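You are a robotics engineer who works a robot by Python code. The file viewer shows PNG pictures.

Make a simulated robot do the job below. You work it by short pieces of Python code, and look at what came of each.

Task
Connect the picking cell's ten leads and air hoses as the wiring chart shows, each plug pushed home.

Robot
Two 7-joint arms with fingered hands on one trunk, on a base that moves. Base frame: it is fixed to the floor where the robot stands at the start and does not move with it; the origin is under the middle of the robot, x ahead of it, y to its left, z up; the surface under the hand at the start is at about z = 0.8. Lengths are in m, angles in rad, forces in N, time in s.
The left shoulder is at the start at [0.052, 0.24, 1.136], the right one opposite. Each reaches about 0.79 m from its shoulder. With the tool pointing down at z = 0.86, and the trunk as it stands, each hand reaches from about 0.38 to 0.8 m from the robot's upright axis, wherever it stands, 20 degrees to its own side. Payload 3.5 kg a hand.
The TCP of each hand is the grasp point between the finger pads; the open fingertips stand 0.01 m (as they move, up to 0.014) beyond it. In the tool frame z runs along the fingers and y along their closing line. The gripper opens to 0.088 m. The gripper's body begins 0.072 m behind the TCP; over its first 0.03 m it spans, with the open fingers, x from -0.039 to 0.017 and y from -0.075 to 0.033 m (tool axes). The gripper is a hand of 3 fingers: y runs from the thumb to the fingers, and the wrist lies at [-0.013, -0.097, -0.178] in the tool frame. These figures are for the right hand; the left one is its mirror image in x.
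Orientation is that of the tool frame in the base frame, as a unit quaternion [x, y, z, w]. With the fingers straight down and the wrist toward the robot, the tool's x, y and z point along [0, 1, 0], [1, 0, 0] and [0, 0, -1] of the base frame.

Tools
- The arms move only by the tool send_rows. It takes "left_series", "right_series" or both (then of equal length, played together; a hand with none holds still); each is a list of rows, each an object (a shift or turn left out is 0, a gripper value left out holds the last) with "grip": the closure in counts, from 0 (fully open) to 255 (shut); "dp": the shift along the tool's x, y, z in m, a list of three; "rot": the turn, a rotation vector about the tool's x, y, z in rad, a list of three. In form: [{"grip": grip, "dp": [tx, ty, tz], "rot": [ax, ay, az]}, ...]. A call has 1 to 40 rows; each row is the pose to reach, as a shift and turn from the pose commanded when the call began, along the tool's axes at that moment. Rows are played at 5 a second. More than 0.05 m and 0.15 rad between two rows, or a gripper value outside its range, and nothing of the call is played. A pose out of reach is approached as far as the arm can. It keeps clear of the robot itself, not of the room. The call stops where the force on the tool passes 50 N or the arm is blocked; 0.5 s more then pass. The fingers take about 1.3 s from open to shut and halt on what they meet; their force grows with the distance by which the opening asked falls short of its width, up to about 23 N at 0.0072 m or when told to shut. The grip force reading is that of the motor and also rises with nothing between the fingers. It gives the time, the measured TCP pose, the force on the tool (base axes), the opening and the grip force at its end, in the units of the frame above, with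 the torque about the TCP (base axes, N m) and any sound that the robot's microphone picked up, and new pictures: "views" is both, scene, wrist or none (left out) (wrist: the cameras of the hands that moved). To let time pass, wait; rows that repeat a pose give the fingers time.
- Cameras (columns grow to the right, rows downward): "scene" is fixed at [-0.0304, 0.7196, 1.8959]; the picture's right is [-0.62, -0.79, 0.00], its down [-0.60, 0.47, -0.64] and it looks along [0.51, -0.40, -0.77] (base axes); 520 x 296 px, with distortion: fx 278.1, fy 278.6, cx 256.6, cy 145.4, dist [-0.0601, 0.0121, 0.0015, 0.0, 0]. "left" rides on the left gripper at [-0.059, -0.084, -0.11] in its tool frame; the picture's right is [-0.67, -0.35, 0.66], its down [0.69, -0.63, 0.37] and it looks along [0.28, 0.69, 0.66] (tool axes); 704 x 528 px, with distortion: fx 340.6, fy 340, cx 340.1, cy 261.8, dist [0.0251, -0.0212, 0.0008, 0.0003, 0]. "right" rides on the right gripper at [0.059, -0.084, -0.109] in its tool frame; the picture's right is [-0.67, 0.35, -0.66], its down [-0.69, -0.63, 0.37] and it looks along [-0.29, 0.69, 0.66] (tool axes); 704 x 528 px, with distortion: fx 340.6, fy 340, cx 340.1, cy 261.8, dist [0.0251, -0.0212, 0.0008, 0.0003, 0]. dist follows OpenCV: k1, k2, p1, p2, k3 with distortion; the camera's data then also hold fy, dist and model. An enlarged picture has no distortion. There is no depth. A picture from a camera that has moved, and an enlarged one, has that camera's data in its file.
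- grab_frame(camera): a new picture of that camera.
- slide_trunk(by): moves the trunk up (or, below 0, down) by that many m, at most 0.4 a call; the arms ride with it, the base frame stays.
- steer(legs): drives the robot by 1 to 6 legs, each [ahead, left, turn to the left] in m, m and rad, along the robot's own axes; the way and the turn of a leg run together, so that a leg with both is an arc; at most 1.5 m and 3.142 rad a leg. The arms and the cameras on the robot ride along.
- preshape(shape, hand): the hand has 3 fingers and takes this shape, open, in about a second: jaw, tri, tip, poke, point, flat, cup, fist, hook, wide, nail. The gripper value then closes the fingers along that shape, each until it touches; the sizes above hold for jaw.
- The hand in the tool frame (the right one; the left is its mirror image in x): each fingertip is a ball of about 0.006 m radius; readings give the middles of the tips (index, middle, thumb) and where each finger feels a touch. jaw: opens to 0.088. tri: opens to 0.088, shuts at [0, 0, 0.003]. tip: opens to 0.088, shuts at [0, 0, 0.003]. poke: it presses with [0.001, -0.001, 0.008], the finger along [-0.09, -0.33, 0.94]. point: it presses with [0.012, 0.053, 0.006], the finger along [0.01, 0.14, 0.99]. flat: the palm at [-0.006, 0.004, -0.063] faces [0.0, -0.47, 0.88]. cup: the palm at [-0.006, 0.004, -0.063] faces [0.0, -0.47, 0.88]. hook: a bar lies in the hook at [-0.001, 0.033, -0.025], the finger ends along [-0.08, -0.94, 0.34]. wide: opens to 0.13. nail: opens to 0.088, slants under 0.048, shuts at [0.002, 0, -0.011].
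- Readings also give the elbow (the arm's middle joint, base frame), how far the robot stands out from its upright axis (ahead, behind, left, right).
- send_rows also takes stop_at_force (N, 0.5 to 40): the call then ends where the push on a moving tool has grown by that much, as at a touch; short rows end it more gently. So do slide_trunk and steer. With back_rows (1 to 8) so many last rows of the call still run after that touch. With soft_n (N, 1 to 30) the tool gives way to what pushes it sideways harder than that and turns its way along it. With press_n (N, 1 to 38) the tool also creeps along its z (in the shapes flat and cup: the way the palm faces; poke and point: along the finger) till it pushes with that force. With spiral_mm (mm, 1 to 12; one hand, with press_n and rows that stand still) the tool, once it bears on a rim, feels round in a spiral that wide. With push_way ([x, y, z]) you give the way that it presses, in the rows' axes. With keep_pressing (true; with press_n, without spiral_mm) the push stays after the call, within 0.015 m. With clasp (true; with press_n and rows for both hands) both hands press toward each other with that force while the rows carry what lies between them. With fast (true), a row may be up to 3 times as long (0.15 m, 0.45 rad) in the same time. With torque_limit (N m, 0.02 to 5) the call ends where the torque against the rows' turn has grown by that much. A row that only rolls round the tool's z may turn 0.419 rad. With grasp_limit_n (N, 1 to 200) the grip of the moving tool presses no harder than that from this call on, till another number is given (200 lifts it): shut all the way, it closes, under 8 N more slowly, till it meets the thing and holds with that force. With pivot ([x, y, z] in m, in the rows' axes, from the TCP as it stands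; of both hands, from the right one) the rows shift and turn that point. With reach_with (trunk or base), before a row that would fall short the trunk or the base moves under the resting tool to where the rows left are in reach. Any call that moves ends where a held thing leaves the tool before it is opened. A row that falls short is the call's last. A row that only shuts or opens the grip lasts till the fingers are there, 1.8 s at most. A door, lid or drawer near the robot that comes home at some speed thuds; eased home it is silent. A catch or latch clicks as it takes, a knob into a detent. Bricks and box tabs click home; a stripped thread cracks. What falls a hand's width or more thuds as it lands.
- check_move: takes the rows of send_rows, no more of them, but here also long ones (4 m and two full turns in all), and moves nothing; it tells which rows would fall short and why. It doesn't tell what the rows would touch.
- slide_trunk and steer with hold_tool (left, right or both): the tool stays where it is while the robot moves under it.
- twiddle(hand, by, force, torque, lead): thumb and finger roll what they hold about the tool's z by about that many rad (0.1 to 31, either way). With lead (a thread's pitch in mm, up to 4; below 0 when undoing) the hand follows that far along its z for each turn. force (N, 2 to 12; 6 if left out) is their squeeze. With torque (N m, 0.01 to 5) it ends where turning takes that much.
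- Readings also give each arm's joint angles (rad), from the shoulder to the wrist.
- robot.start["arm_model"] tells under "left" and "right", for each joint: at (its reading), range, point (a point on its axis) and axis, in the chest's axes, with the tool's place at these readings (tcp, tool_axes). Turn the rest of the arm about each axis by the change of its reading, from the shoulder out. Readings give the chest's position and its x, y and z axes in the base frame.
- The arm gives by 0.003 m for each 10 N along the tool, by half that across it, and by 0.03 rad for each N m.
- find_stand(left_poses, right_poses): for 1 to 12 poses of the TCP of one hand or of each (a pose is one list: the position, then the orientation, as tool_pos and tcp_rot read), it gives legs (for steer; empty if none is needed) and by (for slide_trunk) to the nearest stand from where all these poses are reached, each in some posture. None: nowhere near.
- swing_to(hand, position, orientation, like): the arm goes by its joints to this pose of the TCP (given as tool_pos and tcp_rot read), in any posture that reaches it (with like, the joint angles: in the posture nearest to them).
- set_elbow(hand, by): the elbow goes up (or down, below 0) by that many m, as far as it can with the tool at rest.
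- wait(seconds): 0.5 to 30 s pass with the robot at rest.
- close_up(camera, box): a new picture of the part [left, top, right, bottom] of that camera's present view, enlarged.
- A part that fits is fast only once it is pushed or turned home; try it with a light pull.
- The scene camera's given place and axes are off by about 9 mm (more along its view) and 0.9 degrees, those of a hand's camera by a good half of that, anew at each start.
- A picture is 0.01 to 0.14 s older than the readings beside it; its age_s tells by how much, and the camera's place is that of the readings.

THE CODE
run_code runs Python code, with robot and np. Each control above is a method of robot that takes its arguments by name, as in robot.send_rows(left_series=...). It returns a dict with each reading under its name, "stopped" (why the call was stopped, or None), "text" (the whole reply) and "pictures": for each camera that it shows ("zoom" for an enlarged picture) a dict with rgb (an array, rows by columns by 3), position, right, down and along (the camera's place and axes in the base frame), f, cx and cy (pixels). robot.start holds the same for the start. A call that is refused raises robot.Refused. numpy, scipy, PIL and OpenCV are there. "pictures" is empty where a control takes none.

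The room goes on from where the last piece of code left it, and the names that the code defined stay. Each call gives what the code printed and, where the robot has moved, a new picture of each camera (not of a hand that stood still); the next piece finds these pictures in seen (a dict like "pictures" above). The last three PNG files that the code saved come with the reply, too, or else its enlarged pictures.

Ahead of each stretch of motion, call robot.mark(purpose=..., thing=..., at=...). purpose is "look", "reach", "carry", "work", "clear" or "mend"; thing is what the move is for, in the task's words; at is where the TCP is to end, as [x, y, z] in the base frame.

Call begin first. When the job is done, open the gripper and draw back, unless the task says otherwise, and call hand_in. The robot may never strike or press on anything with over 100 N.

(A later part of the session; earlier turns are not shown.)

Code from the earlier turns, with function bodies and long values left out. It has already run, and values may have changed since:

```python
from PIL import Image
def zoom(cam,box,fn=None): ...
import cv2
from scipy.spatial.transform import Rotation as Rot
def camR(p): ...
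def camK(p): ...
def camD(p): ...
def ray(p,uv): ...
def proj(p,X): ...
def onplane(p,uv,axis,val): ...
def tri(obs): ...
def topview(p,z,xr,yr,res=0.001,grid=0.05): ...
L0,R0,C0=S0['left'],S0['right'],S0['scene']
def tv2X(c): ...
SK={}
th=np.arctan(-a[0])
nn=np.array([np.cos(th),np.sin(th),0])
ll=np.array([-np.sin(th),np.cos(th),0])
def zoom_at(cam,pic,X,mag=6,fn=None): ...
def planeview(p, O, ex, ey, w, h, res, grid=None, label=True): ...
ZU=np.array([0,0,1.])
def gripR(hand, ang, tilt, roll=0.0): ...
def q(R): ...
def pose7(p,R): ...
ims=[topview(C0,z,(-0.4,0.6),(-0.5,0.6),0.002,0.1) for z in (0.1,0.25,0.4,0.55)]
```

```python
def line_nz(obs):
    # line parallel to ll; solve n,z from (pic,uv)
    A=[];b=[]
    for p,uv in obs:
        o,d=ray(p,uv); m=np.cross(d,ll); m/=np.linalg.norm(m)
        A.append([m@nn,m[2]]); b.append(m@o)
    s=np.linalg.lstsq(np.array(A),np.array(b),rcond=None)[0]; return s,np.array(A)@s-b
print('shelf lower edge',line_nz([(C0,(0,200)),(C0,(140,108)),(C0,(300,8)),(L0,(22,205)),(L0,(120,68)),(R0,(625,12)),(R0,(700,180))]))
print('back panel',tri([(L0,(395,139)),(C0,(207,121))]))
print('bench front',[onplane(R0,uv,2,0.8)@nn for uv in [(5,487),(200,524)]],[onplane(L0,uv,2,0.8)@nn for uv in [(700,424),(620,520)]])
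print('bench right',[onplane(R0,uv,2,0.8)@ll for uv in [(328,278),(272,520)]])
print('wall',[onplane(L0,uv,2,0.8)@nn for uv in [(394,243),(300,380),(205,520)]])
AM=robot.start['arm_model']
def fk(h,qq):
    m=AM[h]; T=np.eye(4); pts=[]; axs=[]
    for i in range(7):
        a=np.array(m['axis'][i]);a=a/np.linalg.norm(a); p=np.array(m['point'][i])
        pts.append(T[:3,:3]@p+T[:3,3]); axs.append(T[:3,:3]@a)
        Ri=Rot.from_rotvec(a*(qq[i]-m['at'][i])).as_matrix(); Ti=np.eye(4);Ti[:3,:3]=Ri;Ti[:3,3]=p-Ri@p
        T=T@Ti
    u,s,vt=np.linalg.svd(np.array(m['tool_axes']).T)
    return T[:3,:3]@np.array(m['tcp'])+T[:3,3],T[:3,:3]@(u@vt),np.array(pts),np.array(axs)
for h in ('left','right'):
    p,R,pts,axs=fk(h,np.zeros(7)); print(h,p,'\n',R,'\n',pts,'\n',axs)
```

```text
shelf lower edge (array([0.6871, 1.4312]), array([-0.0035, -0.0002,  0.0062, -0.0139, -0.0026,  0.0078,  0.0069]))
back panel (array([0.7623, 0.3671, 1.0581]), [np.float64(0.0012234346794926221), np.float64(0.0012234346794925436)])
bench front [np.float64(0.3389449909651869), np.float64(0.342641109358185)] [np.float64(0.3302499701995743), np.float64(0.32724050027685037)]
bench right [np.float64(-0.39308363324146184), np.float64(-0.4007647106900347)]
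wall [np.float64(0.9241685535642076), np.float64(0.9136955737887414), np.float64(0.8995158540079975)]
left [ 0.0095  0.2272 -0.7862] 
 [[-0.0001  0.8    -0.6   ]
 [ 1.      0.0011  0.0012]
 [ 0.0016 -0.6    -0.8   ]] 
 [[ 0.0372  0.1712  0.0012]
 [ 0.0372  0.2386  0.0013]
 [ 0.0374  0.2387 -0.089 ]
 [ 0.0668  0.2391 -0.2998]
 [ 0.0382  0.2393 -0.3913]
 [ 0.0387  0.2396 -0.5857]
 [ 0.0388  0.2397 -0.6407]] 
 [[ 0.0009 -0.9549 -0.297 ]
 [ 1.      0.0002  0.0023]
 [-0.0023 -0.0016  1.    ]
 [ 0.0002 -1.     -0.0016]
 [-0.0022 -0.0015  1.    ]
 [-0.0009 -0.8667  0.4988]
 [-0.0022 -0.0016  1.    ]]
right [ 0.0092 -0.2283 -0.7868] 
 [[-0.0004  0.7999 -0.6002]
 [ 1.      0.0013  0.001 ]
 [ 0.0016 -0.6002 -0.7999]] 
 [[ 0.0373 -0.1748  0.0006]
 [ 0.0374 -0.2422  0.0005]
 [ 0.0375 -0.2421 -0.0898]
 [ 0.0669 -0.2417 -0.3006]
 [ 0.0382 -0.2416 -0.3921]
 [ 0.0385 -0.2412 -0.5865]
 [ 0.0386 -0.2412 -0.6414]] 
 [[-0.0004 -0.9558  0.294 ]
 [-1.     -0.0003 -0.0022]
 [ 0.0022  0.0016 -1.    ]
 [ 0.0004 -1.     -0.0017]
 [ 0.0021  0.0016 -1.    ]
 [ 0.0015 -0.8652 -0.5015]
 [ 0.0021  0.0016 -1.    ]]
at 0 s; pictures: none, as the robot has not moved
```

```python
from scipy.optimize import least_squares
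COL={'RL_IN':'r','PS_MAIN':'r','PS_AUX':'r','D_OUT':'r','D_POW':'r','D_TRIG':'y','V_POW':'r','V_STR':'y','V_COL':'g','V_DEP':'g','V_GRIP':'y','C_DEP':'g','C_COL':'g','B_COIL':'y','B_FEED':'b','B_PUSH':'b','B_PULL':'b','Y_OPEN':'b','Y_CLOSE':'b','R_OUT':'b'}
SK['R_OUT']=nn*0.7605-ll*0.279+ZU*0.941
DELTA={'left':np.zeros(6),'right':np.zeros(6),'scene':np.zeros(6)}
def corr(p,cam,delta=None):
    d=DELTA[cam] if delta is None else delta
    R=camR(p); o=dict(p); o['position']=np.array(p['position'])+R.T@d[:3]
    R2=(R.T@Rot.from_rotvec(d[3:]).as_matrix()).T
    o['right'],o['down'],o['along']=R2; o['raw']=p; return o
def colscore(im,c):
    f=im.astype(np.float32)+4; r,g,b=f[...,0],f[...,1],f[...,2]
    if c=='r': return r-np.maximum(g,b)
    if c=='g': return g-np.maximum(r,b)
    if c=='b': return b-r
    if c=='y': return np.minimum(r,g)-b
def fitcircle(P):
    A=np.c_[2*P,np.ones(len(P))]; s=np.linalg.lstsq(A,(P**2).sum(1),rcond=None)[0]
    return s[:2],np.sqrt(s[2]+s[:2]@s[:2])
def det_disk(p,X,c,res=0.0002,W=0.05):
    im=planeview(p,X,-ll,ZU,W,W,res); s=cv2.GaussianBlur(colscore(im,c),(0,0),1.0); N=im.shape[0]
    yy,xx=np.mgrid[:N,:N]; rr=np.hypot(xx-N/2,yy-N/2)*res
    hi=np.percentile(s[rr<0.015],80); lo=np.percentile(s[rr>0.02],30)
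    if hi-lo<14: return None,im
    m=(s>(hi+lo)/2).astype(np.uint8); n,lab,st,ce=cv2.connectedComponentsWithStats(m)
    best=max(range(1,n),key=lambda i:((lab==i)&(rr<0.016)).sum())
    cs=cv2.findContours((lab==best).astype(np.uint8),cv2.RETR_EXTERNAL,cv2.CHAIN_APPROX_NONE)[0]
    P=max(cs,key=len)[:,0].astype(float)
    if len(P)<50: return None,im
    el=cv2.fitEllipse(P.astype(np.float32)); cc=np.array(el[0]); ax=np.array(el[1])*res/2
    t=np.radians(el[2]); Q=(P-cc)@np.array([[np.cos(t),-np.sin(t)],[np.sin(t),np.cos(t)]])*res
    e=(np.hypot(Q[:,0]/ax[0],Q[:,1]/ax[1])-1)*ax.mean()
    im=np.ascontiguousarray(im); cv2.ellipse(im,el,(255,255,255),1); cv2.circle(im,(int(round(cc[0])),int(round(cc[1]))),2,(255,255,255),-1)
    Xo=X+(-ll)*((cc[0]+0.5-N/2)*res)+ZU*(-(cc[1]+0.5-N/2)*res)
    return dict(X=Xo,ax=ax,rms=e.std()),im
VIEWS=[]
def observe(cam,pic=None,keys=None,fn=None,verbose=True):
    pic=pic or robot.grab_frame(camera=cam)['pictures'][cam]
    pc=corr(pic,cam); H,W=pic['rgb'].shape[:2]; obs={}; ims=[]
    for k in (keys or SK):
        uv=proj(pc,SK[k])[0]
        if not(8<uv[0]<W-8 and 8<uv[1]<H-8): continue
        d=SK[k]-pc['position']; dist=np.linalg.norm(d)
        if d@nn/dist<0.15: continue
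        mag=float(np.clip(H/(pic['f']*0.06/dist),1,6))
        zp=corr(zoom_at(cam,pc,SK[k],mag),cam)
        o,im=det_disk(zp,SK[k],COL[k]); ok=o is not None and o['rms']<0.00022 and abs(o['ax'][0]/o['ax'][1]-1)<0.1 and 0.011<o['ax'].mean()<0.016
        im=np.ascontiguousarray(im); cv2.putText(im,k+('' if ok else ' x'),(2,16),0,0.55,(255,255,255),1); ims.append(im)
        if ok:
            c=camR(zp)@(o['X']-zp['position']); obs[k]=c/np.linalg.norm(c)
            if verbose: print(cam,k,np.round(o['ax']*1000,2),round(o['rms']*1000,3),np.round([(o['X']-SK[k])@ll*1000,(o['X']-SK[k])[2]*1000],2))
    if obs: VIEWS.append(dict(cam=cam,pic={a:b for a,b in pic.items() if a!='rgb'},obs=obs))
    if fn and ims:
        while len(ims)%5: ims.append(np.zeros_like(ims[0]))
        Image.fromarray(np.vstack([np.hstack(ims[i:i+5]) for i in range(0,len(ims),5)])).save(fn)
    return obs
observe('left',fn='a.png');observe('right',fn='b.png');observe('scene',fn='c.png')
```

```text
left RL_IN [14.77 14.99] 0.055 [-0.14 -3.56]
left PS_MAIN [14.69 14.97] 0.054 [ 0.2  -4.61]
left PS_AUX [14.69 14.98] 0.054 [-0.8  -4.17]
left D_OUT [14.66 14.85] 0.057 [-0.12 -2.79]
left D_POW [14.59 14.84] 0.053 [-1.13 -2.95]
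left D_TRIG [14.52 14.79] 0.053 [-1.   -2.43]
left V_POW [14.67 14.9 ] 0.058 [-0.69 -4.03]
left V_STR [14.55 14.81] 0.052 [-0.53 -3.41]
left V_COL [14.49 14.79] 0.06 [-0.44 -3.37]
left V_DEP [14.55 14.81] 0.058 [-0.66 -4.1 ]
left V_GRIP [14.47 14.81] 0.057 [-1.14 -3.05]
left C_DEP [14.49 14.79] 0.057 [-0.16 -1.68]
left C_COL [14.46 14.77] 0.056 [-0.58 -2.16]
left B_COIL [14.42 14.72] 0.059 [-0.93 -2.58]
left B_FEED [14.35 14.67] 0.054 [-0.64 -1.93]
left B_PUSH [14.29 14.65] 0.052 [-0.6  -2.03]
left B_PULL [14.27 14.63] 0.052 [-0.61 -2.06]
left Y_OPEN [14.39 14.73] 0.053 [-0.14 -1.4 ]
right RL_IN [14.57 14.64] 0.052 [-0.92  2.15]
right PS_MAIN [14.48 14.55] 0.056 [-2.31  4.01]
right PS_AUX [14.54 14.58] 0.054 [-1.61  3.86]
right D_OUT [14.4  14.57] 0.055 [-1.06  2.14]
right D_POW [14.41 14.49] 0.054 [-0.87  1.64]
right D_TRIG [14.39 14.46] 0.054 [-0.8   1.52]
right V_POW [14.42 14.56] 0.055 [-1.61  3.25]
right V_STR [14.37 14.47] 0.055 [-1.43  3.3 ]
right V_COL [14.36 14.47] 0.055 [-0.94  2.83]
right V_DEP [14.38 14.55] 0.056 [-0.42  1.61]
right V_GRIP [14.43 14.48] 0.056 [-0.36  2.01]
right C_DEP [14.48 14.52] 0.055 [-0.66  1.57]
right C_COL [14.48 14.52] 0.055 [-0.59  0.66]
right B_COIL [14.27 14.5 ] 0.054 [-0.03  1.6 ]
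right B_FEED [14.26 14.42] 0.055 [0.01 1.61]
right B_PUSH [14.25 14.4 ] 0.056 [0.16 1.21]
right B_PULL [14.25 14.4 ] 0.055 [-0.01  0.6 ]
right Y_OPEN [14.41 14.45] 0.054 [-0.16  0.94]
right Y_CLOSE [14.4  14.45] 0.051 [-0.33  0.48]
right R_OUT [14.49 14.51] 0.054 [4.01 0.82]
at 0 s; pictures: a.png, b.png, c.png
```

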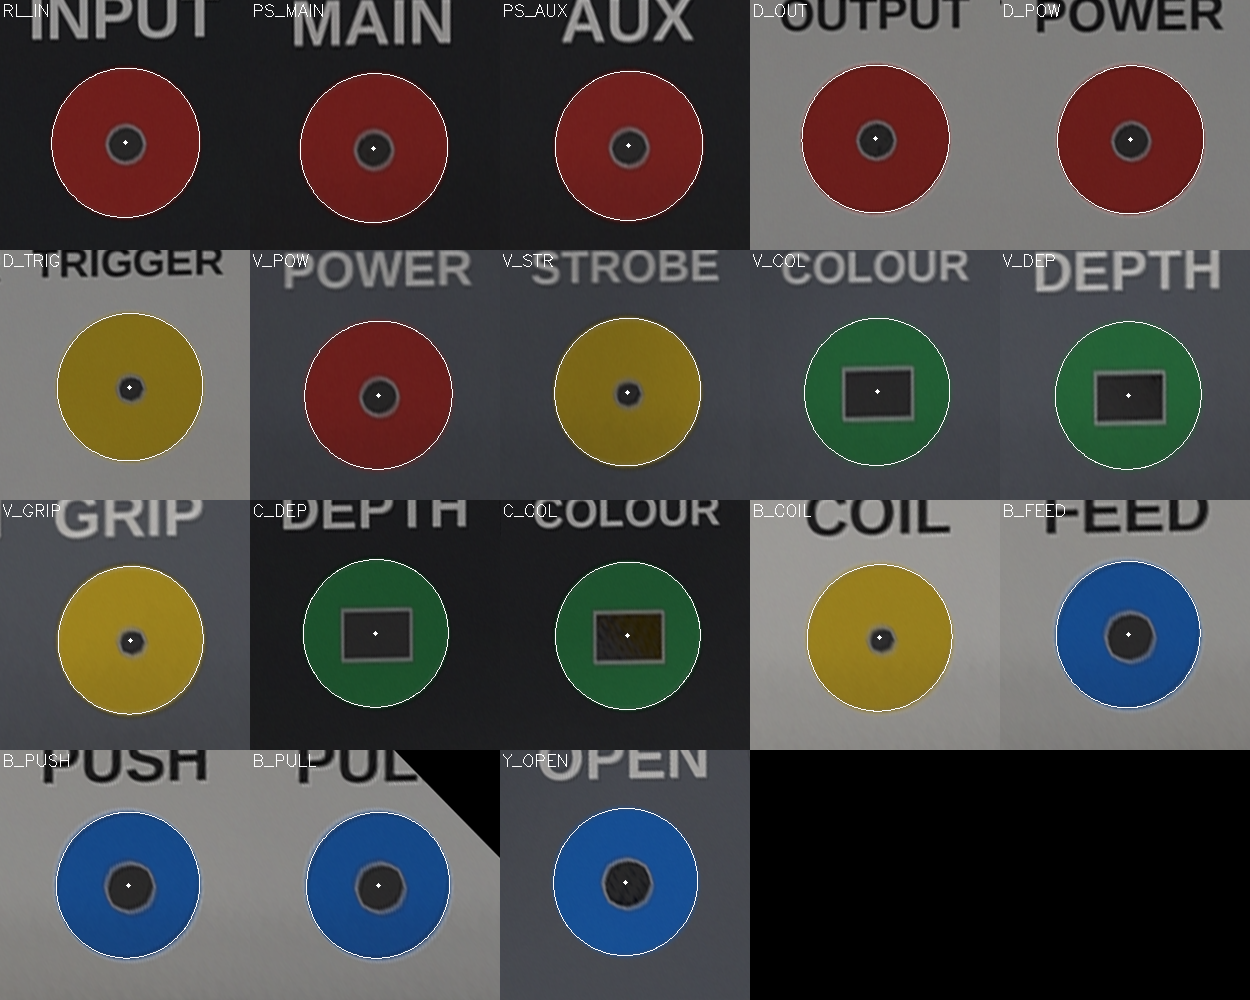

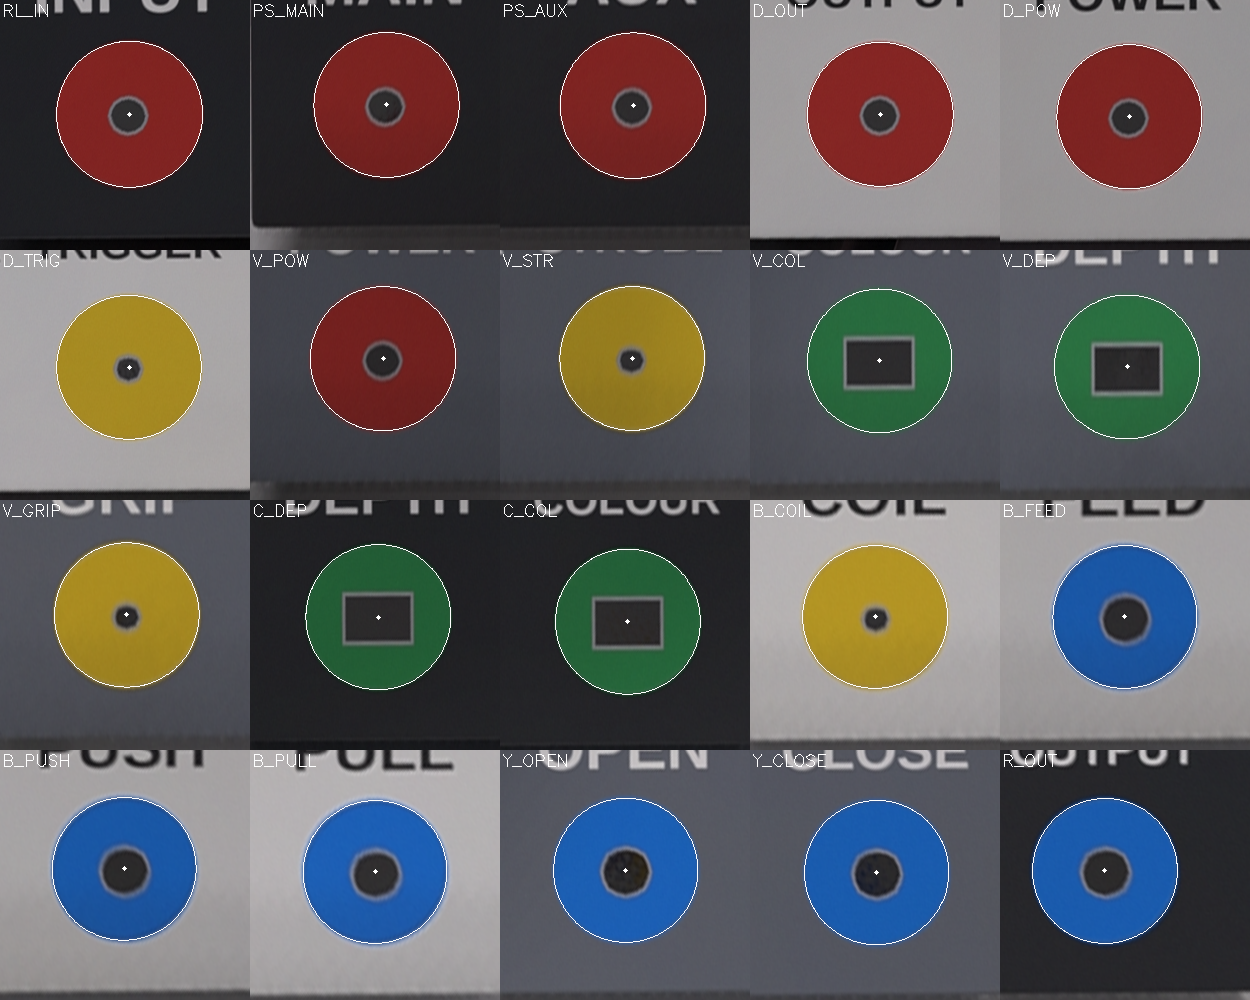

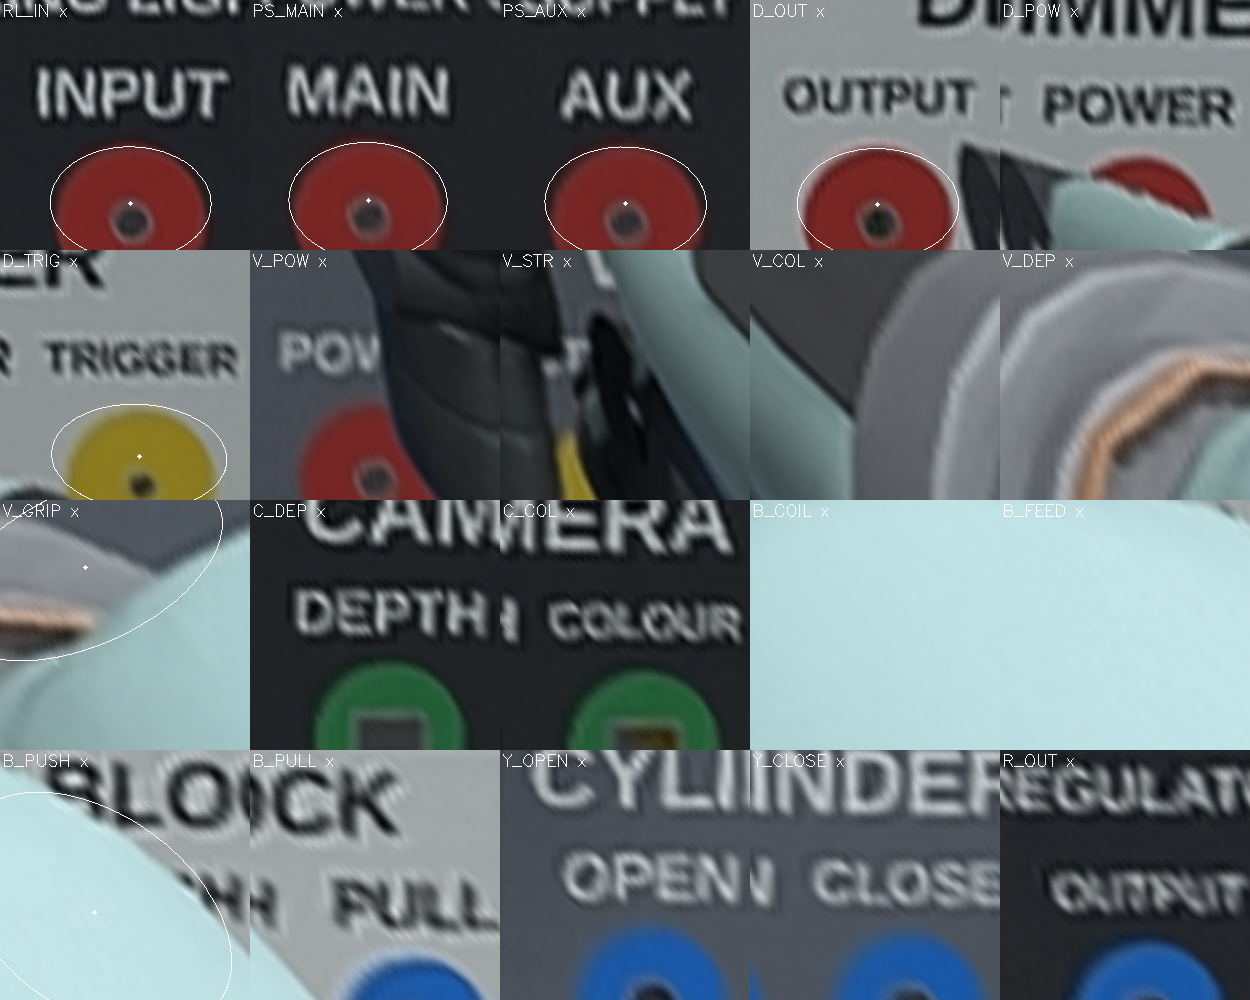

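```python
KEYS=list(SK); UP={k:SK[k][2]>0.89 for k in KEYS}
RACK=dict(n0=0.7605,th=th,zl=0.838,zu=0.939,l={k:float(SK[k]@ll) for k in KEYS})
CAMS=['left','right','scene']
PT_OBS=[]  # (cam, camera-frame unit ray, camera-frame known point nominal) for fingertips
def bundle(verbose=True,sp=0.0004,sr=0.001):
    global nn,ll,th
    hv=[i for i,v in enumerate(VIEWS) if v['cam']!='scene']
    x0=np.r_[np.concatenate([DELTA[c] for c in CAMS]),RACK['n0'],RACK['th'],RACK['zl'],RACK['zu'],[RACK['l'][k] for k in KEYS],np.zeros(6*len(hv))]
    pre=[(camR(v['pic']),np.array(v['pic']['position']),np.array([KEYS.index(k) for k in v['obs']]),np.array(list(v['obs'].values()))) for v in VIEWS]
    up=np.array([UP[k] for k in KEYS])
    def pts(x):
        n0,t,zl,zu=x[18:22]; n=np.array([np.cos(t),np.sin(t),0]); l=np.array([-np.sin(t),np.cos(t),0])
        return n0*n+x[22:42,None]*l+np.where(up,zu,zl)[:,None]*ZU
    def res(x,split=False):
        P=pts(x); out=[]; per=[]
        for i,v in enumerate(VIEWS):
            R,o,idx,u=pre[i]; ci=CAMS.index(v['cam']); d=x[6*ci:6*ci+6].copy()
            if i in hv: j=42+6*hv.index(i); d=d+x[j:j+6]
            c=((P[idx]-o)@R.T-d[:3])@Rot.from_rotvec(d[3:]).as_matrix(); dist=np.linalg.norm(c,axis=1,keepdims=True)
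            e=(c/dist-u)*dist; per.append(e); out.append((e/(0.00008+0.00015*dist)).ravel())
        for ci in range(3):
            s=(0.003,0.006) if ci<2 else (0.007,0.011)
            out.append(x[6*ci:6*ci+3]/s[0]); out.append(x[6*ci+3:6*ci+6]/s[1])
        vv=x[42:].reshape(-1,6); out.append((vv[:,:3]/sp).ravel()); out.append((vv[:,3:]/sr).ravel())
        return per if split else np.concatenate(out)
    r=least_squares(res,x0,x_scale=1e-3,loss='soft_l1',f_scale=2.0); x=r.x
    for ci,c in enumerate(CAMS): DELTA[c]=x[6*ci:6*ci+6]
    RACK.update(n0=x[18],th=x[19],zl=x[20],zu=x[21],l=dict(zip(KEYS,x[22:42])))
    th=x[19]; nn=np.array([np.cos(th),np.sin(th),0]); ll=np.array([-np.sin(th),np.cos(th),0])
    for k,p in zip(KEYS,pts(x)): SK[k]=p
    if verbose:
        sd=np.sqrt(np.diag(np.linalg.pinv(r.jac.T@r.jac)))
        for ci,c in enumerate(CAMS): print(c,np.round(DELTA[c]*1000,2),'sd',np.round(sd[6*ci:6*ci+6]*1000,1))
        print('rack',x[18:22],np.degrees(th),'sd',np.round(sd[18:23]*1000,2))
        print('rms',[(v['cam'][0],len(e),round(float(np.sqrt((e**2).sum(1).mean()))*1000,2)) for v,e in zip(VIEWS,res(x,True))])
        print('view shifts',np.round(np.abs(x[42:].reshape(-1,6)).max(0)*1000,2))
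    return x
bundle()
DELTA['scene'][3]=0.009
observe('scene',fn='c.png')
bundle(); print({k:round(v,4) for k,v in RACK['l'].items()})
```

```text
left [ 0.26  0.38  3.08  2.13 -2.37  3.84] sd [2.6 2.8 2.7 3.6 2.7 3.6]
right [ 1.46  0.82 -2.42  2.18 -7.22 -2.92] sd [2.7 2.5 2.9 3.8 3.2 3.3]
scene [ 0.  0.  0. -0.  0. -0.] sd [ 7.  7.  7. 11. 11. 11.]
rack [0.7585 0.2495 0.8384 0.939 ] 14.294703174975245 sd [5.61 4.84 7.85 6.59 3.78]
rms [('l', 18, 0.04), ('r', 20, 0.04)]
view shifts [0.03 0.01 0.05 0.06 0.17 0.1 ]
scene RL_IN [14.46 14.76] 0.071 [-2.65  0.3 ]
scene PS_MAIN [14.36 14.7 ] 0.08 [-1.72  1.47]
scene PS_AUX [14.35 14.76] 0.091 [-1.98  0.69]
scene D_OUT [14.31 14.68] 0.067 [-3.42 -1.14]
scene C_DEP [14.55 14.92] 0.082 [-5.33 -3.73]
scene C_COL [14.54 15.07] 0.105 [-6.11 -4.59]
scene Y_OPEN [14.5  14.93] 0.077 [-7.4  -5.93]
scene Y_CLOSE [14.45 14.95] 0.079 [-8.46 -6.44]
scene R_OUT [14.7  15.19] 0.112 [-10.15  -8.37]
left [ 0.3   0.43  2.99  2.4  -2.15  4.78] sd [2.2 2.3 2.5 3.3 2.5 3.4]
right [ 1.24  1.01 -2.43  1.38 -7.38 -2.25] sd [2.4 2.4 2.8 3.6 2.9 3.1]
scene [ -0.96  -1.69  -0.06   7.49  -0.59 -10.42] sd [4.3 3.8 5.6 3.1 3.4 3.8]
rack [0.758  0.2482 0.8382 0.9389] 14.223523782397903 sd [4.23 4.47 5.61 4.83 3.52]
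rms [('l', 18, 0.04), ('r', 20, 0.04), ('s', 9, 0.1)]
view shifts [0.02 0.02 0.05 0.07 0.18 0.12]
{'RL_IN': np.float64(0.1957), 'PS_MAIN': np.float64(0.2059), 'PS_AUX': np.float64(0.1616), 'D_OUT': np.float64(0.1194), 'D_POW': np.float64(0.0751), 'D_TRIG': np.float64(0.031), 'V_POW': np.float64(0.0924), 'V_STR': np.float64(0.0481), 'V_COL': np.float64(0.0039), 'V_DEP': np.float64(-0.0402), 'V_GRIP': np.float64(-0.0845), 'C_DEP': np.float64(-0.0384), 'C_COL': np.float64(-0.0826), 'B_COIL': np.float64(-0.1557), 'B_FEED': np.float64(-0.1999), 'B_PUSH': np.float64(-0.2441), 'B_PULL': np.float64(-0.2883), 'Y_OPEN': np.float64(-0.1537), 'Y_CLOSE': np.float64(-0.1979), 'R_OUT': np.float64(-0.2781)}
at 0 s; pictures: c.png
```

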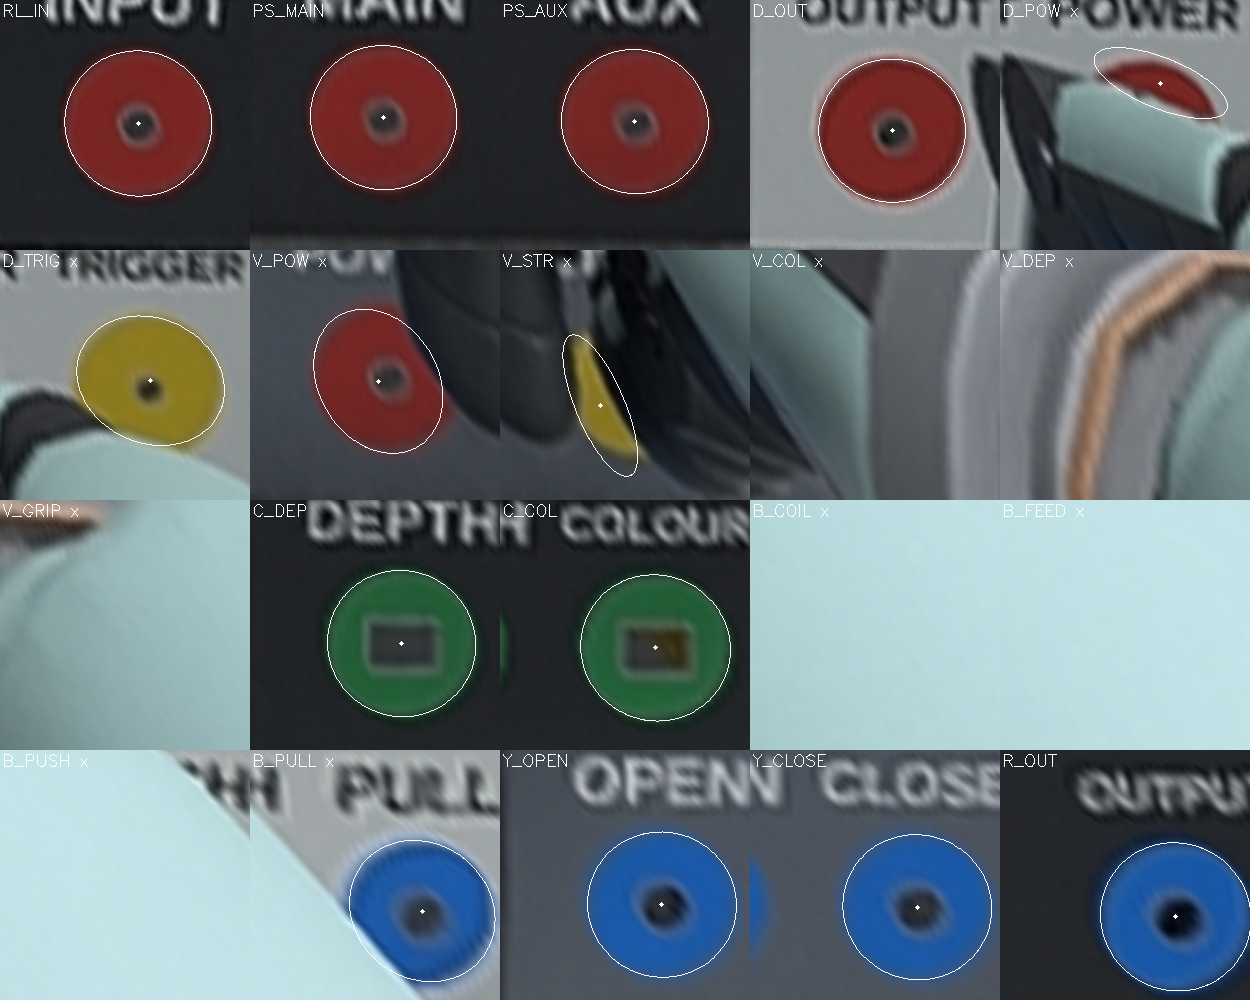

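```python
ST=dict(robot.start)
def upd(r):
    ST.update({k:v for k,v in r.items() if k not in('pictures',)}); return r
def NL(n,l,z): return nn*n+ll*l+ZU*z
def toNL(X): X=np.array(X); return np.array([X@nn,X@ll,X[2]])
def base_to(n,l,hd=0.,**kw):
    x,y,h=ST['robot x, y, heading']; T=NL(n,l,0); d=T[:2]-np.array([x,y]); c,s=np.cos(h),np.sin(h)
    return upd(robot.steer(legs=[[float(c*d[0]+s*d[1]),float(-s*d[0]+c*d[1]),float(th+hd-h)]],**kw))
robot.mark(purpose='reach',thing='yellow lead',at=[0.53,0.48,1.2])
r=base_to(0.07,-0.08); print(r['text'])
observe('left',verbose=False);observe('right',verbose=False)
r=upd(robot.slide_trunk(by=-0.13)); print(r['text'])
observe('left',verbose=False);observe('right',verbose=False);observe('scene',verbose=False)
bundle()
```

```text
clock: 1.9
left_tool_pos: [0.2918, 0.485, 1.3329]
left_tcp_rot: [0.614, 0.79, -0.001, 0.0]
left_ft_force: [0.2, 0.5, 0.0]
left_ft_torque: [0.02, 0.02, -0.03]
left_width: 0.0878
left_gripper_force: 0.1
left_shape: jaw
left_fingertips: [[-0.0045, 0.0495, 0.0018], [0.0094, 0.0495, 0.0023], [-0.0008, -0.0497, 0.0012]]
left_joint angles: [-0.105, 1.932, 1.312, 1.456, 2.834, -2.578, 1.288]
left_elbow: [0.0466, 0.4712, 1.2636]
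right_tool_pos: [0.5294, 0.0714, 1.2781]
right_tcp_rot: [0.614, 0.789, -0.002, 0.001]
right_ft_force: [0.5, -0.2, 0.4]
right_ft_torque: [0.03, 0.0, 0.03]
right_width: 0.0877
right_gripper_force: 0.1
right_shape: jaw
right_fingertips: [[0.0053, 0.0492, 0.0017], [-0.0088, 0.0497, 0.0031], [0.0001, -0.0504, 0.0011]]
right_joint angles: [2.463, 0.791, -1.388, 1.55, 2.374, -1.962, 1.946]
right_elbow: [0.4303, -0.2457, 1.3841]
trunk travel left (down, up): [-0.218, 0.237]
robot x, y, heading: [0.092, -0.0477, 0.255]
stands out: [0.516, 0.261, 0.577, 0.332]
chest position: [0.1099, -0.0401, 1.1407]
chest axes: [[0.9579, 0.2436, -0.1517], [-0.2467, 0.9691, -0.0014], [0.1467, 0.0388, 0.9884]]
clock: 4.0
left_tool_pos: [0.3712, 0.5034, 1.1296]
left_tcp_rot: [0.611, 0.786, -0.073, -0.056]
left_ft_force: [-0.2, -0.4, 0.3]
left_ft_torque: [0.01, 0.01, 0.02]
left_width: 0.0878
left_gripper_force: 0.1
left_shape: jaw
left_fingertips: [[-0.0045, 0.0495, 0.0018], [0.0094, 0.0495, 0.0023], [-0.0008, -0.0497, 0.0012]]
left_joint angles: [-0.117, 1.923, 1.365, 1.468, 2.868, -2.627, 1.339]
left_elbow: [0.1272, 0.4921, 1.0989]
right_tool_pos: [0.5258, 0.0703, 1.1498]
right_tcp_rot: [0.614, 0.79, -0.001, 0.002]
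right_ft_force: [-0.3, -0.5, -0.1]
right_ft_torque: [0.0, -0.02, -0.01]
right_width: 0.0877
right_gripper_force: 0.1
right_shape: jaw
right_fingertips: [[0.0053, 0.0492, 0.0017], [-0.0088, 0.0497, 0.0031], [0.0001, -0.0504, 0.0011]]
right_joint angles: [2.908, 0.867, -1.571, 1.648, 2.543, -1.918, 1.979]
right_elbow: [0.4431, -0.2509, 1.2676]
trunk travel left (down, up): [-0.088, 0.367]
robot x, y, heading: [0.0918, -0.0477, 0.255]
stands out: [0.513, 0.261, 0.577, 0.338]
chest position: [0.1651, -0.0257, 0.995]
chest axes: [[0.9096, 0.2312, -0.3452], [-0.2468, 0.9691, -0.0014], [0.3342, 0.0865, 0.9385]]
the left hand was carried 0.083 m aside
left [ 1.61 -3.06  5.43  4.11 -1.59  3.43] sd [1.9 1.8 1.9 2.7 1.6 2.7]
right [ 3.83  1.16  0.28  2.62 -6.04 -1.08] sd [2.2 1.9 2.1 2.7 1.8 2.6]
scene [ -1.4   -4.74   6.51   8.82   0.62 -11.08] sd [2.7 2.6 3.1 1.7 2.4 2.9]
rack [0.7591 0.2494 0.8414 0.9414] 14.29224922067181 sd [2.46 3.73 2.85 2.64 2.47]
rms [('l', 18, 0.04), ('r', 20, 0.07), ('s', 9, 0.11), ('l', 14, 0.05), ('r', 20, 0.06), ('l', 4, 0.04), ('r', 19, 0.05), ('s', 20, 0.13)]
view shifts [0.22 0.6  0.85 0.84 1.11 1.15]
at 4 s; pictures: scene, right, left, 224_zoom.png, 225_zoom.png, 226_zoom.png
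```

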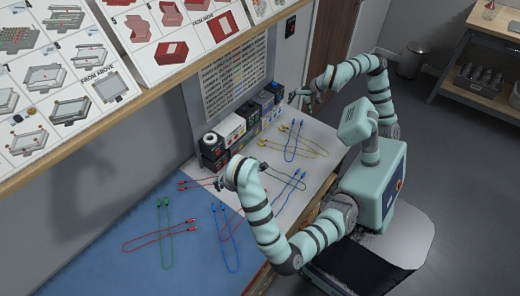

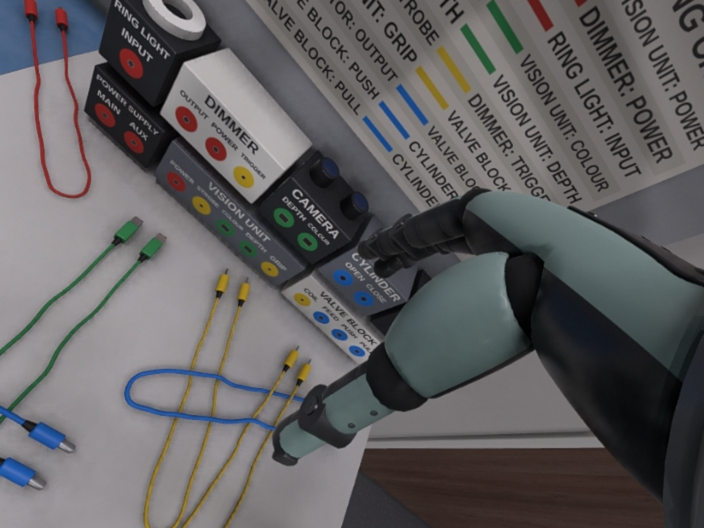

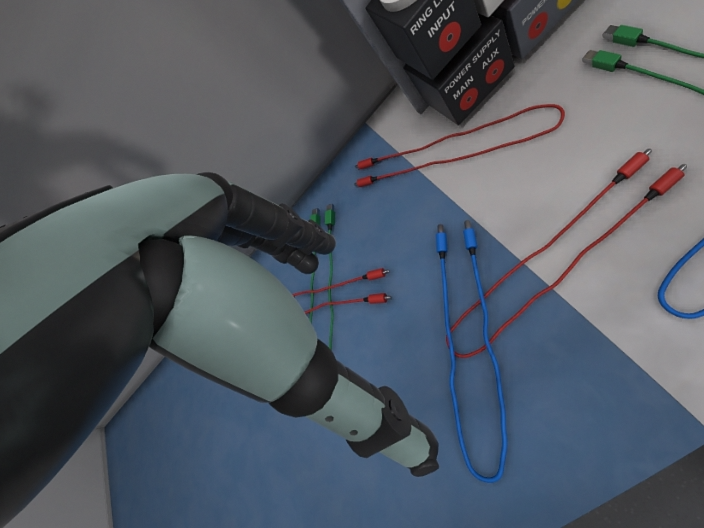

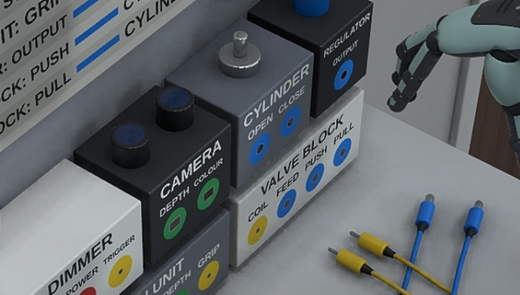

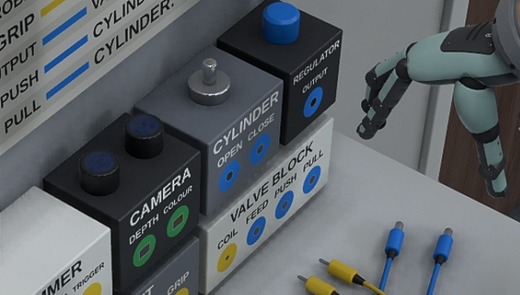

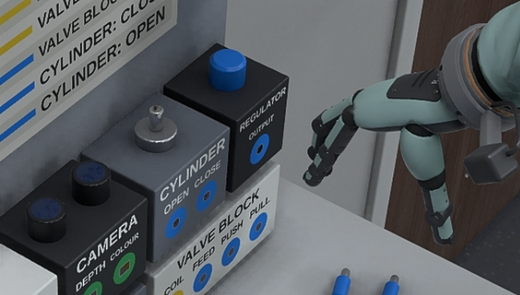

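```python
def chestT(st=None):
    st=st or ST; u,s,vt=np.linalg.svd(np.array(st['chest axes']).T); return np.array(st['chest position']),u@vt
def pose(h,st=None):
    st=st or ST; return np.array(st[h+'_tool_pos']),Rot.from_quat(st[h+'_tcp_rot']).as_matrix()
def ik(h,p,R,q0,ch=None,it=60,null=0.0):
    c,C=ch or chestT(); pt=C.T@(p-c); Rt=C.T@R; qq=np.array(q0,float); rg=np.array(AM[h]['range'])
    for i in range(it):
        pp,RR,pts,axs=fk(h,qq); e=np.r_[pt-pp,0.2*Rot.from_matrix(Rt@RR.T).as_rotvec()]
        if np.linalg.norm(e)<2e-4: break
        J=np.vstack([np.cross(axs,pp-pts).T,0.2*axs.T])
        for rep in range(2):
            dq=J.T@np.linalg.solve(J@J.T+1e-4*np.eye(6),e)
            bad=((qq<=rg[:,0]+1e-3)&(dq<0))|((qq>=rg[:,1]-1e-3)&(dq>0))
            if not bad.any(): break
            J=J*(~bad)
        dq*=min(1,0.4/np.abs(dq).max()); qq=np.clip(qq+dq,rg[:,0],rg[:,1])
    return qq,np.linalg.norm(e),c+C@pts[3]
def allik(h,p,R,n=24,ch=None):
    rg=np.array(AM[h]['range']); rs=np.random.RandomState(0); out=[]
    for i in range(n):
        qq,e,el=ik(h,p,R,rg[:,0]+(0.15+0.7*rs.rand(7))*(rg[:,1]-rg[:,0]),ch)
        if e<1e-3: out.append((qq,el))
    return out
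TILT=np.radians(28)
for h,k in (('right','B_COIL'),('right','V_DEP'),('left','V_STR')):
    print(h,k)
    for qq,el in sorted(allik(h,SK[k]-nn*0.016,gripR(h,th,TILT)),key=lambda s:(s[0][5]>0,s[1][2])): print('  ',np.round(qq,2),np.round(toNL(el),2))
for h in ('left','right'):
    c,C=chestT(); p,R,_,_=fk(h,ST[h+'_joint angles']); print(c+C@p-pose(h)[0])
Image.fromarray(topview(corr(seen['scene'],'scene'),0.807,(0.2,0.95),(-0.4,1.0))).save('a.png')
```

```text
right B_COIL
   [ 1.31 -0.08  0.47  1.54  1.27 -2.44 -0.57] [ 0.45 -0.22  0.82]
   [ 1.33 -0.11  0.52  1.54  1.24 -2.46 -0.6 ] [ 0.45 -0.21  0.83]
   [ 1.38 -0.19  0.63  1.55  1.15 -2.5  -0.66] [ 0.45 -0.19  0.84]
   [ 1.39 -0.19  0.64  1.55  1.14 -2.51 -0.67] [ 0.45 -0.19  0.84]
   [ 1.4  -0.21  0.68  1.55  1.11 -2.51 -0.69] [ 0.45 -0.18  0.84]
   [ 1.54 -0.34  0.94  1.55  0.87 -2.51 -0.89] [ 0.44 -0.15  0.87]
   [ 1.4   0.84 -0.66  1.55  1.76 -1.35 -0.52] [ 0.47 -0.44  0.92]
   [ 1.47  0.91 -0.8   1.55  1.81 -1.22 -0.54] [ 0.47 -0.45  0.94]
   [ 1.49  0.93 -0.85  1.55  1.82 -1.18 -0.55] [ 0.47 -0.45  0.95]
   [ 1.62  1.   -1.07  1.56  1.9  -1.01 -0.6 ] [ 0.47 -0.46  0.98]
   [ 1.7   1.03 -1.2   1.56  1.95 -0.93 -0.64] [ 0.47 -0.46  1.  ]
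   [ 1.8   1.06 -1.36  1.56  2.02 -0.82 -0.69] [ 0.47 -0.46  1.03]
   [ 2.46  0.86 -2.43  1.55 -2.81 -0.38 -1.9 ] [ 0.46 -0.38  1.16]
   [1.25 0.08 0.27 1.54 2.86 2.3  0.96] [ 0.46 -0.27  0.81]
   [ 1.23  0.41 -0.1   1.53 -2.82  1.93  1.43] [ 0.46 -0.35  0.83]
   [ 1.36 -0.16  0.59  1.54  2.37  2.49  0.55] [ 0.45 -0.2   0.83]
   [ 1.53 -0.33  0.92  1.55  2.04  2.52  0.28] [ 0.44 -0.15  0.87]
   [ 1.59 -0.36  1.02  1.56  1.97  2.5   0.22] [ 0.44 -0.14  0.88]
   [ 2.17  1.04 -1.93  1.56 -0.97  0.5   1.85] [ 0.47 -0.44  1.1 ]
right V_DEP
   [ 1.35 -0.15  0.23  1.4   1.03 -2.08 -0.6 ] [ 0.45 -0.19  0.83]
   [ 1.38 -0.25  0.36  1.4   0.93 -2.12 -0.67] [ 0.44 -0.17  0.84]
   [ 1.39 -0.26  0.38  1.4   0.91 -2.12 -0.68] [ 0.44 -0.17  0.84]
   [ 1.4  -0.29  0.43  1.4   0.88 -2.13 -0.71] [ 0.43 -0.16  0.84]
   [ 1.41 -0.31  0.46  1.4   0.85 -2.14 -0.73] [ 0.43 -0.15  0.85]
   [ 1.48 -0.4   0.63  1.41  0.71 -2.15 -0.84] [ 0.42 -0.13  0.86]
   [ 1.48  0.5  -0.64  1.41  1.53 -1.43 -0.36] [ 0.5  -0.35  0.9 ]
   [ 1.54  0.57 -0.76  1.41  1.58 -1.33 -0.36] [ 0.5  -0.36  0.92]
   [ 1.64  0.66 -0.97  1.42  1.66 -1.15 -0.37] [ 0.51 -0.37  0.95]
   [ 1.67  0.68 -1.02  1.42  1.68 -1.11 -0.37] [ 0.51 -0.37  0.96]
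   [ 1.87  0.76 -1.35  1.42  1.81 -0.85 -0.42] [ 0.51 -0.38  1.02]
   [ 2.38  0.65 -2.2   1.41  2.86 -0.31 -1.23] [ 0.49 -0.32  1.14]
   [ 2.47  0.57 -2.37  1.41 -2.82 -0.3  -1.71] [ 0.48 -0.29  1.16]
   [ 1.35 -0.13  0.2   1.4   2.8   2.07  1.16] [ 0.45 -0.2   0.83]
   [ 1.42 -0.33  0.49  1.4   2.48  2.14  0.91] [ 0.43 -0.15  0.85]
   [ 1.47 -0.39  0.61  1.41  2.38  2.15  0.83] [ 0.42 -0.13  0.86]
   [ 1.47 -0.39  0.61  1.41  2.38  2.15  0.83] [ 0.42 -0.13  0.86]
   [ 1.4   0.35 -0.41  1.4  -2.7   1.64  1.77] [ 0.49 -0.31  0.86]
   [ 2.38  0.65 -2.2   1.42 -0.45  0.31  1.77] [ 0.49 -0.32  1.14]
left V_STR
   [ 1.24  0.12  0.28  1.54  1.45 -2.32 -0.5 ] [0.46 0.14 0.81]
   [ 1.29 -0.01  0.43  1.55  1.37 -2.45 -0.54] [0.45 0.11 0.82]
   [ 1.36 -0.14  0.63  1.55  1.24 -2.55 -0.62] [0.45 0.07 0.83]
   [ 1.39 -0.18  0.68  1.55  1.19 -2.57 -0.65] [0.45 0.06 0.84]
   [ 1.41 -0.19  0.72  1.56  1.16 -2.58 -0.67] [0.45 0.05 0.84]
   [ 1.59 -0.33  1.04  1.56  0.85 -2.56 -0.93] [0.45 0.01 0.88]
   [ 1.46  0.96 -0.83  1.56  1.86 -1.19 -0.59] [0.46 0.33 0.95]
   [ 1.47  0.97 -0.83  1.56  1.86 -1.19 -0.59] [0.46 0.33 0.95]
   [ 1.62  1.05 -1.09  1.56  1.95 -0.99 -0.66] [0.46 0.34 0.99]
   [ 1.66  1.07 -1.15  1.57  1.97 -0.95 -0.68] [0.46 0.34 1.  ]
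   [ 1.78  1.1  -1.34  1.57  2.05 -0.83 -0.74] [0.46 0.34 1.02]
   [ 2.46  0.91 -2.44  1.55 -2.81 -0.41 -1.93] [0.46 0.26 1.16]
   [1.24 0.11 0.29 1.55 2.86 2.33 0.92] [0.46 0.14 0.81]
   [ 1.35 -0.12  0.59  1.55  2.38  2.54  0.51] [0.45 0.08 0.83]
   [ 1.21  0.46 -0.1   1.54 -2.77  1.92  1.42] [0.46 0.24 0.83]
   [ 1.6  -0.33  1.05  1.56  1.91  2.56  0.14] [0.45 0.01 0.88]
   [ 1.63 -0.35  1.11  1.57  1.88  2.54  0.12] [0.45 0.   0.89]
   [ 2.14  1.09 -1.89  1.57 -0.99  0.54  1.8 ] [0.46 0.31 1.09]
[-0.0021 -0.0013  0.003 ]
[-0.0024 -0.0029  0.0022]
at 4 s; pictures: a.png
```

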